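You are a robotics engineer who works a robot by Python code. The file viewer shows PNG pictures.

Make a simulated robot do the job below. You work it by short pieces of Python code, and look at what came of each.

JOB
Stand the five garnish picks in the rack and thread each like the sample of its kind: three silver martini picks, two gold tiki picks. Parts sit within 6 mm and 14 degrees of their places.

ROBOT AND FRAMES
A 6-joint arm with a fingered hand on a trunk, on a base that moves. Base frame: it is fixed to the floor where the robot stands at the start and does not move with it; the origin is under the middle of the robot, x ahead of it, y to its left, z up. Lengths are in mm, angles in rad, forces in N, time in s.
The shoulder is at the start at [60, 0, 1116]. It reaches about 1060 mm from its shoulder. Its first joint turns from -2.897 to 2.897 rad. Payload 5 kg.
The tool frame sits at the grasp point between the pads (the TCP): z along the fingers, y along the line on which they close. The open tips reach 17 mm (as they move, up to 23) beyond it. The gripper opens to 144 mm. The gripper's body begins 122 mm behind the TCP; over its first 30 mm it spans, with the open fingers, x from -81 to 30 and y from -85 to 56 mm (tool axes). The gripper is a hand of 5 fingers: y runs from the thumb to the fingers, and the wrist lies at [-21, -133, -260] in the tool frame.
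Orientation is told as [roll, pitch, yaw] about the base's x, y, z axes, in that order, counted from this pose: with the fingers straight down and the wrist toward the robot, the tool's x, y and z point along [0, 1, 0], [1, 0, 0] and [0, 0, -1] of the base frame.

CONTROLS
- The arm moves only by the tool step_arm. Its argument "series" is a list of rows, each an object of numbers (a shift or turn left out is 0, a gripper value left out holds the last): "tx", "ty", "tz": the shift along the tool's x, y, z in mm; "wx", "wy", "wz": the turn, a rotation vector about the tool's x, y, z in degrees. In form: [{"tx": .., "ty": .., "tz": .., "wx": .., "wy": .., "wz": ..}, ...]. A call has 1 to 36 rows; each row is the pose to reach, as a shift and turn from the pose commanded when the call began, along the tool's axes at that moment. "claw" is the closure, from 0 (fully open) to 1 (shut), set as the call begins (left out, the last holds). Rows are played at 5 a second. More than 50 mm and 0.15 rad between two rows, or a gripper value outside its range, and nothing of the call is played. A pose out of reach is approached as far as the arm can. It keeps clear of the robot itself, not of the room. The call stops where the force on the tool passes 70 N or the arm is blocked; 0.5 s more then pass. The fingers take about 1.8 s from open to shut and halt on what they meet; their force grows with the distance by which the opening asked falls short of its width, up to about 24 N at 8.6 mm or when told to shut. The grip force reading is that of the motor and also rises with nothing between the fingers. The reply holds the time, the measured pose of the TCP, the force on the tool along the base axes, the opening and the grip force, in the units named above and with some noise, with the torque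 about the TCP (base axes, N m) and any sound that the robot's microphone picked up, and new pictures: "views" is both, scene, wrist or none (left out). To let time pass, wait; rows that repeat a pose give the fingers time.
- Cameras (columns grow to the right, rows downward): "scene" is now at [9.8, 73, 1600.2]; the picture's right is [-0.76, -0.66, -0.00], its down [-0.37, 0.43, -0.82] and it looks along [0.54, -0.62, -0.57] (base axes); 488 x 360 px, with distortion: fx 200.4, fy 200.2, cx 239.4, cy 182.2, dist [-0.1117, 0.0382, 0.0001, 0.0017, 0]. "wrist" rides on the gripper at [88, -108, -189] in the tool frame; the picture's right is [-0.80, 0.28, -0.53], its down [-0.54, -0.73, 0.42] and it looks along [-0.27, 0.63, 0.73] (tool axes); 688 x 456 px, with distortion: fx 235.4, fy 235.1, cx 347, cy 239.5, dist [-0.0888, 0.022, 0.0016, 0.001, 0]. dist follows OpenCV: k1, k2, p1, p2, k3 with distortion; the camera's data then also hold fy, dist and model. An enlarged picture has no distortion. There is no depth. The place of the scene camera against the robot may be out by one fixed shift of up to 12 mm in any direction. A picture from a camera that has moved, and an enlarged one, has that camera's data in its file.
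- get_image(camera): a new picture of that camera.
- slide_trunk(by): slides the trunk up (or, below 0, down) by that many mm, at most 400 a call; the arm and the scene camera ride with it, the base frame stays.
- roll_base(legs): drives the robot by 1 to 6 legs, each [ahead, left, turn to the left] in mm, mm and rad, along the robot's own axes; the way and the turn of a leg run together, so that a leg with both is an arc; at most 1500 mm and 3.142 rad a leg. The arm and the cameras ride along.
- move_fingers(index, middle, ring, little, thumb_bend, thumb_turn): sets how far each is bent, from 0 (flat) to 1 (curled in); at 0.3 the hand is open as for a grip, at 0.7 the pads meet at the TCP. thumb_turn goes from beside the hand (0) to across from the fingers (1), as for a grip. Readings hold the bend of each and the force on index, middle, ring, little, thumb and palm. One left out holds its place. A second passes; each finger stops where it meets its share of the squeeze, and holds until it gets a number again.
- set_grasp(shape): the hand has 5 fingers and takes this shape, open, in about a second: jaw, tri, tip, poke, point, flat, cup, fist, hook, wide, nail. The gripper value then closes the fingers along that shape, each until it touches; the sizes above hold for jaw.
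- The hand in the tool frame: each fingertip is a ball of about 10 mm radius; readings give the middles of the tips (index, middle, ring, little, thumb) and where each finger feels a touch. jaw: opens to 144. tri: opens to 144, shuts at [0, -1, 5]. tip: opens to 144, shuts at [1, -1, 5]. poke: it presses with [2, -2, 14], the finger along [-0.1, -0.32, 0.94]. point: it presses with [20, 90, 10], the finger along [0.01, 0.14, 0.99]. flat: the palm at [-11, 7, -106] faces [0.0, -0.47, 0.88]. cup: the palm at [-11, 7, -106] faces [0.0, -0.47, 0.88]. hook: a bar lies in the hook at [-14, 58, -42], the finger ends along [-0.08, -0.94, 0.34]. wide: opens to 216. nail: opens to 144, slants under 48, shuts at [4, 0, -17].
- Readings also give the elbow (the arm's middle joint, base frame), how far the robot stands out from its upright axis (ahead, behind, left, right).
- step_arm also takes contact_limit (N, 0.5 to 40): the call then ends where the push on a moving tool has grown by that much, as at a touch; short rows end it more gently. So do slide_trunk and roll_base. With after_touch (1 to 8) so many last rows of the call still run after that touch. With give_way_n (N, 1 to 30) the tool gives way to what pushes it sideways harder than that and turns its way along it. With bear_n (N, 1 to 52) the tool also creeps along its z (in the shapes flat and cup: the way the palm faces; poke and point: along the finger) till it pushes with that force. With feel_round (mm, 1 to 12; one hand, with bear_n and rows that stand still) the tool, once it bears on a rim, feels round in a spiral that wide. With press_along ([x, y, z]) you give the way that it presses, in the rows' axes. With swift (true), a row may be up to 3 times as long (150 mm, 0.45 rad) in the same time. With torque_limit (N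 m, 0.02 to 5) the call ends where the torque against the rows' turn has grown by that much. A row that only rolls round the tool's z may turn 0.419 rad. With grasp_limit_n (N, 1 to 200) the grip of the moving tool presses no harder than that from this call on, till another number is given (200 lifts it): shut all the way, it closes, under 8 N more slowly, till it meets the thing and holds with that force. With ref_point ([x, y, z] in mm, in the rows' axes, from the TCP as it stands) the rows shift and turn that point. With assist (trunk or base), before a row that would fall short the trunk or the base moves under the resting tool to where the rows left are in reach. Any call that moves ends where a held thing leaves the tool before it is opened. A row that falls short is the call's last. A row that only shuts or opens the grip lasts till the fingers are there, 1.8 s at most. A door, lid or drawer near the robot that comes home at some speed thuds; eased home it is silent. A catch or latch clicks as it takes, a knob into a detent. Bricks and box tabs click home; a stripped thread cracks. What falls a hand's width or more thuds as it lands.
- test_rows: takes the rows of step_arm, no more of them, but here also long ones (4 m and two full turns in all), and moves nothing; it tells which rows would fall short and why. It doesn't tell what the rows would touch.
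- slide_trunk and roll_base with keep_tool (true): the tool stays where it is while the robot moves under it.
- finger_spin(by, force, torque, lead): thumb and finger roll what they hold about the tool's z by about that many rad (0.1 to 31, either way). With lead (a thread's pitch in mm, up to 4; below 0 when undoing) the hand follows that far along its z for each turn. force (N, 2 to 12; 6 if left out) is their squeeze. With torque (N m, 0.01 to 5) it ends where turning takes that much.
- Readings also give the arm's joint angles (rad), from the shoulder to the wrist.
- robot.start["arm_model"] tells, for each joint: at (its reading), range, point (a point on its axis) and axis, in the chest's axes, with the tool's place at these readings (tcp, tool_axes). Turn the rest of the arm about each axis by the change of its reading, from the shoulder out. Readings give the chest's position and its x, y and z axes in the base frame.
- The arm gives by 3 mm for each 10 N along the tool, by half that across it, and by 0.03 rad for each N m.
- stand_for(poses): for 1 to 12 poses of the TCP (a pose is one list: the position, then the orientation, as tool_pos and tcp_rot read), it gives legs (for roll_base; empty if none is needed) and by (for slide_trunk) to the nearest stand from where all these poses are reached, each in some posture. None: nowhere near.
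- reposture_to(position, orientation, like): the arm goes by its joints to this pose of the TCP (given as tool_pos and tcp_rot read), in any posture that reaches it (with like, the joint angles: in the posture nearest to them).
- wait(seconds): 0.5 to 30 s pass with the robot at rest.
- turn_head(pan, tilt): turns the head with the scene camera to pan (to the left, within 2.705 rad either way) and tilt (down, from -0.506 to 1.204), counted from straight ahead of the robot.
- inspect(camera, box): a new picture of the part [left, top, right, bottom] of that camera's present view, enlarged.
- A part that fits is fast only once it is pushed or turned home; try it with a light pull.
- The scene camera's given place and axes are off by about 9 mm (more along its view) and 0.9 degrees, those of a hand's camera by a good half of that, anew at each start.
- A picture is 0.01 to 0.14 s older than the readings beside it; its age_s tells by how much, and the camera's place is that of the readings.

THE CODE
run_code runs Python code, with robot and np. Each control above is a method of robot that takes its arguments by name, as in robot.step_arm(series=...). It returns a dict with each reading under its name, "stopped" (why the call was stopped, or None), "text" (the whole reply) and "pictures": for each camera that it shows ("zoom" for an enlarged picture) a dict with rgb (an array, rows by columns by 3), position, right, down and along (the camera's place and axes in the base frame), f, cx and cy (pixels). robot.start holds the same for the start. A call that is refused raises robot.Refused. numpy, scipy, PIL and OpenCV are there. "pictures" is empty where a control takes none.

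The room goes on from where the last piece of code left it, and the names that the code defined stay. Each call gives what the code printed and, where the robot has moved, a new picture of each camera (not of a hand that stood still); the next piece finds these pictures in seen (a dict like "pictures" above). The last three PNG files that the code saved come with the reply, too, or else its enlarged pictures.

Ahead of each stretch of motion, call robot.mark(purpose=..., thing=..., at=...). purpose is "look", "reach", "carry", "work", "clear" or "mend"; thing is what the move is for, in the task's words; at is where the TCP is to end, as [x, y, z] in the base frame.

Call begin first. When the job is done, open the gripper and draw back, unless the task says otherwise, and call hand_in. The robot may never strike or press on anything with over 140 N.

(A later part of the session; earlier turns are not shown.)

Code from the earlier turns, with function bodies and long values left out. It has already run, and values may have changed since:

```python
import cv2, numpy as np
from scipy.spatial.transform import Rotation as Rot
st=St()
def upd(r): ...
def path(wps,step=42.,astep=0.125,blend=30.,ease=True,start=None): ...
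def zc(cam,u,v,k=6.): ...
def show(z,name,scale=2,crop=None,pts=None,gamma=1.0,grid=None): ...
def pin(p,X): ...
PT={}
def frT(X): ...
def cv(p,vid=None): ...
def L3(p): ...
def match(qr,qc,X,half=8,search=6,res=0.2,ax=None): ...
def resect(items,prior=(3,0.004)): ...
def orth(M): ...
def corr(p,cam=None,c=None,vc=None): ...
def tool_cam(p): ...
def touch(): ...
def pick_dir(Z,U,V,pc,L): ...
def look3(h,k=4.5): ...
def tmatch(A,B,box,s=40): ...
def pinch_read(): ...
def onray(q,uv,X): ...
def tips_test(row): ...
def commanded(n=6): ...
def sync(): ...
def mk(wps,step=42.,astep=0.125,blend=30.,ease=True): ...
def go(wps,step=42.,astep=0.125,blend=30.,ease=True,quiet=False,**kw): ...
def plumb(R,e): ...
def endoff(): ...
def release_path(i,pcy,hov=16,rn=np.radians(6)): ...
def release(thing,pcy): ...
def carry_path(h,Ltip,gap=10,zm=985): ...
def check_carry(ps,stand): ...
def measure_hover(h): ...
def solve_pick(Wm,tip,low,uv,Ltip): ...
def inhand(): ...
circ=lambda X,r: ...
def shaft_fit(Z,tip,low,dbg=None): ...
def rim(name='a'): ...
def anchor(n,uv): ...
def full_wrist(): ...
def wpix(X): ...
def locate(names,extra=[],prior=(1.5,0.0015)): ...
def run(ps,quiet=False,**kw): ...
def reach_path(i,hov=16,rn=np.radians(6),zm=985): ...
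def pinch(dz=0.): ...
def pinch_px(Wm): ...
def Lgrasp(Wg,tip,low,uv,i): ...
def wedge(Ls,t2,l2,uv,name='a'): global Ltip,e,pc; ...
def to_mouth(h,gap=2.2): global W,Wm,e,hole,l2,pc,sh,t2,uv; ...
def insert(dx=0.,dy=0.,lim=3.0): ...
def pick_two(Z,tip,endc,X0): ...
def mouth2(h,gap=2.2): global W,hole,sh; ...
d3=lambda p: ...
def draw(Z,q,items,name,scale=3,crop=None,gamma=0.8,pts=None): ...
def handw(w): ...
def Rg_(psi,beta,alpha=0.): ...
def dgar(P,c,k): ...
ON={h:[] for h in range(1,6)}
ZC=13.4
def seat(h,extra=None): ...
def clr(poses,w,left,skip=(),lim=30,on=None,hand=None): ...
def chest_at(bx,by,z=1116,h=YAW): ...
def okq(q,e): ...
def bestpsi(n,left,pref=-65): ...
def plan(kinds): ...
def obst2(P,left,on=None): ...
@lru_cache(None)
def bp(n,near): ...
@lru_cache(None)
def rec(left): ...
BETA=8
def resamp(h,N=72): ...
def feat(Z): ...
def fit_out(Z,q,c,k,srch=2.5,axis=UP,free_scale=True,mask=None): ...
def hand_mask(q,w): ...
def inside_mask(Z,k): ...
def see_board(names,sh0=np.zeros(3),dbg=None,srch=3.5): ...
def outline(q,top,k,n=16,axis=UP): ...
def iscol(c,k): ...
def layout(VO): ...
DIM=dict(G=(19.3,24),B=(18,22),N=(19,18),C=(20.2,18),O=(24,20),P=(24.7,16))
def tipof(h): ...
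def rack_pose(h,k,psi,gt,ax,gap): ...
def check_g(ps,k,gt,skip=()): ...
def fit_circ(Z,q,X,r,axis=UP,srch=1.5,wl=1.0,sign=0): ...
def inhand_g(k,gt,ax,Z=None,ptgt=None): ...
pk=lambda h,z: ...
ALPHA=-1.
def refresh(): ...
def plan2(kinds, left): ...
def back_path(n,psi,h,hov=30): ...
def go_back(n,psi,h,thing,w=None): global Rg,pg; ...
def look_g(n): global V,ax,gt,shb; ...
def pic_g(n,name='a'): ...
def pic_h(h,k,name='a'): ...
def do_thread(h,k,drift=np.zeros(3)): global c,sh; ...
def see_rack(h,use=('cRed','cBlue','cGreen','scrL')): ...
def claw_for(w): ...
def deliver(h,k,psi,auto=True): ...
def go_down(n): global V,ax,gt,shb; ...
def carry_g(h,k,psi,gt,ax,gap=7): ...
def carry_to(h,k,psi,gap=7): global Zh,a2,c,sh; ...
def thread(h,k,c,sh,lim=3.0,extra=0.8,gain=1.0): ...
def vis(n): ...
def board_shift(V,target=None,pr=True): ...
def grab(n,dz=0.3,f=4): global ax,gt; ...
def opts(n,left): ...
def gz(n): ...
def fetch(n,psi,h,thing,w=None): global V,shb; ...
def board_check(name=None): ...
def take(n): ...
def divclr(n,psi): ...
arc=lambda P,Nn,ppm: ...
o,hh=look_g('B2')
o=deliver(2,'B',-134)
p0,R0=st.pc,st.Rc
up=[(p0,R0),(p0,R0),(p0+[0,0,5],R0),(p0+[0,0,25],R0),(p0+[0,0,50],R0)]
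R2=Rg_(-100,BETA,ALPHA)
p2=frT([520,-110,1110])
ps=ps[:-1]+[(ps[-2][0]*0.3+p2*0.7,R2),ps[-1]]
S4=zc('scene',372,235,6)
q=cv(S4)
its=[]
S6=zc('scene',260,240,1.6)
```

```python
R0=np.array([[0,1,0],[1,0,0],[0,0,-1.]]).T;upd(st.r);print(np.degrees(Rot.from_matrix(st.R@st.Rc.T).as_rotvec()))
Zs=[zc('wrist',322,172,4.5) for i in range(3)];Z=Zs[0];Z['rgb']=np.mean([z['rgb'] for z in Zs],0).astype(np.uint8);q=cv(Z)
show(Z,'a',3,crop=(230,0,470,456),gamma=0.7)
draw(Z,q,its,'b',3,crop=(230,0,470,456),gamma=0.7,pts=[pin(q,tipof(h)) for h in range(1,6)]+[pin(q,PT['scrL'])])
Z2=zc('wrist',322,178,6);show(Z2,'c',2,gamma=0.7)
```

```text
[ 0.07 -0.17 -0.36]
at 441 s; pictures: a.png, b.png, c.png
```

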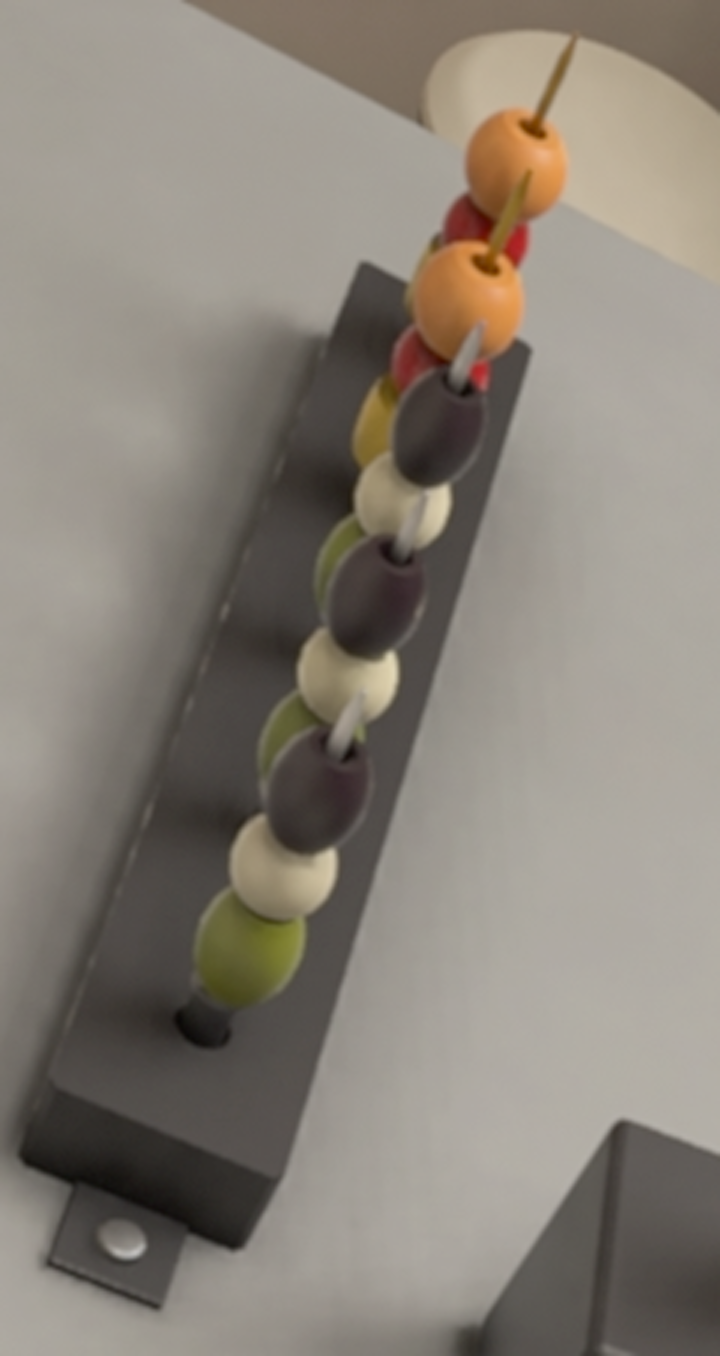

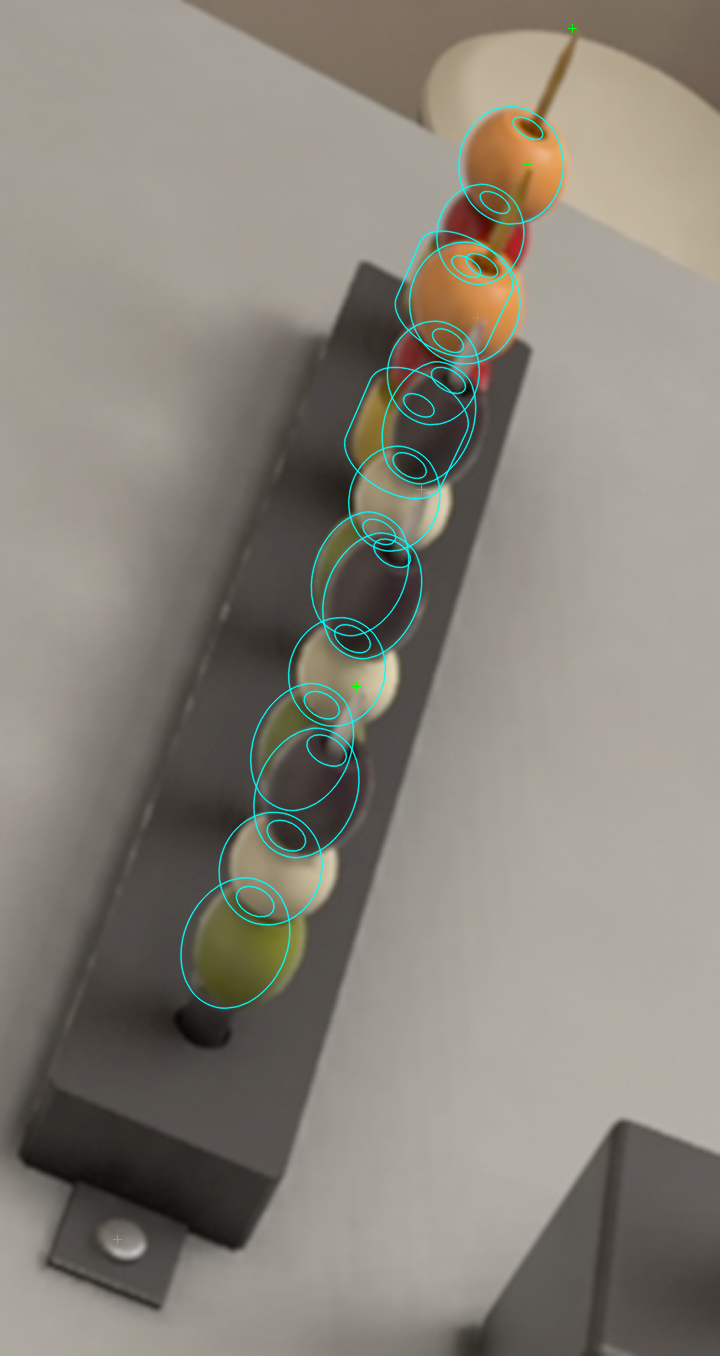

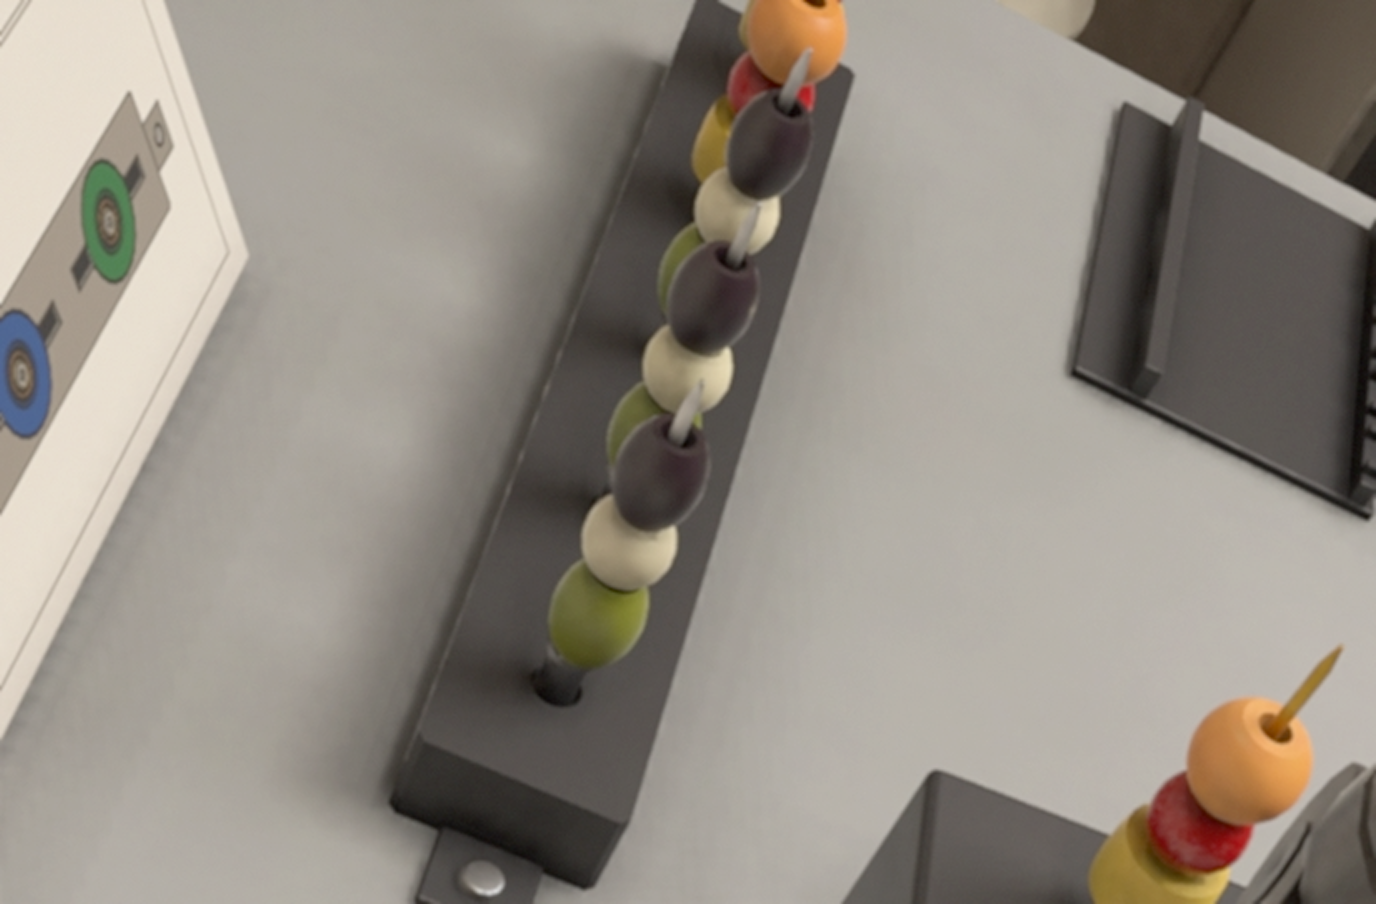

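Request:
hand_in()

```text
Handed in.
```

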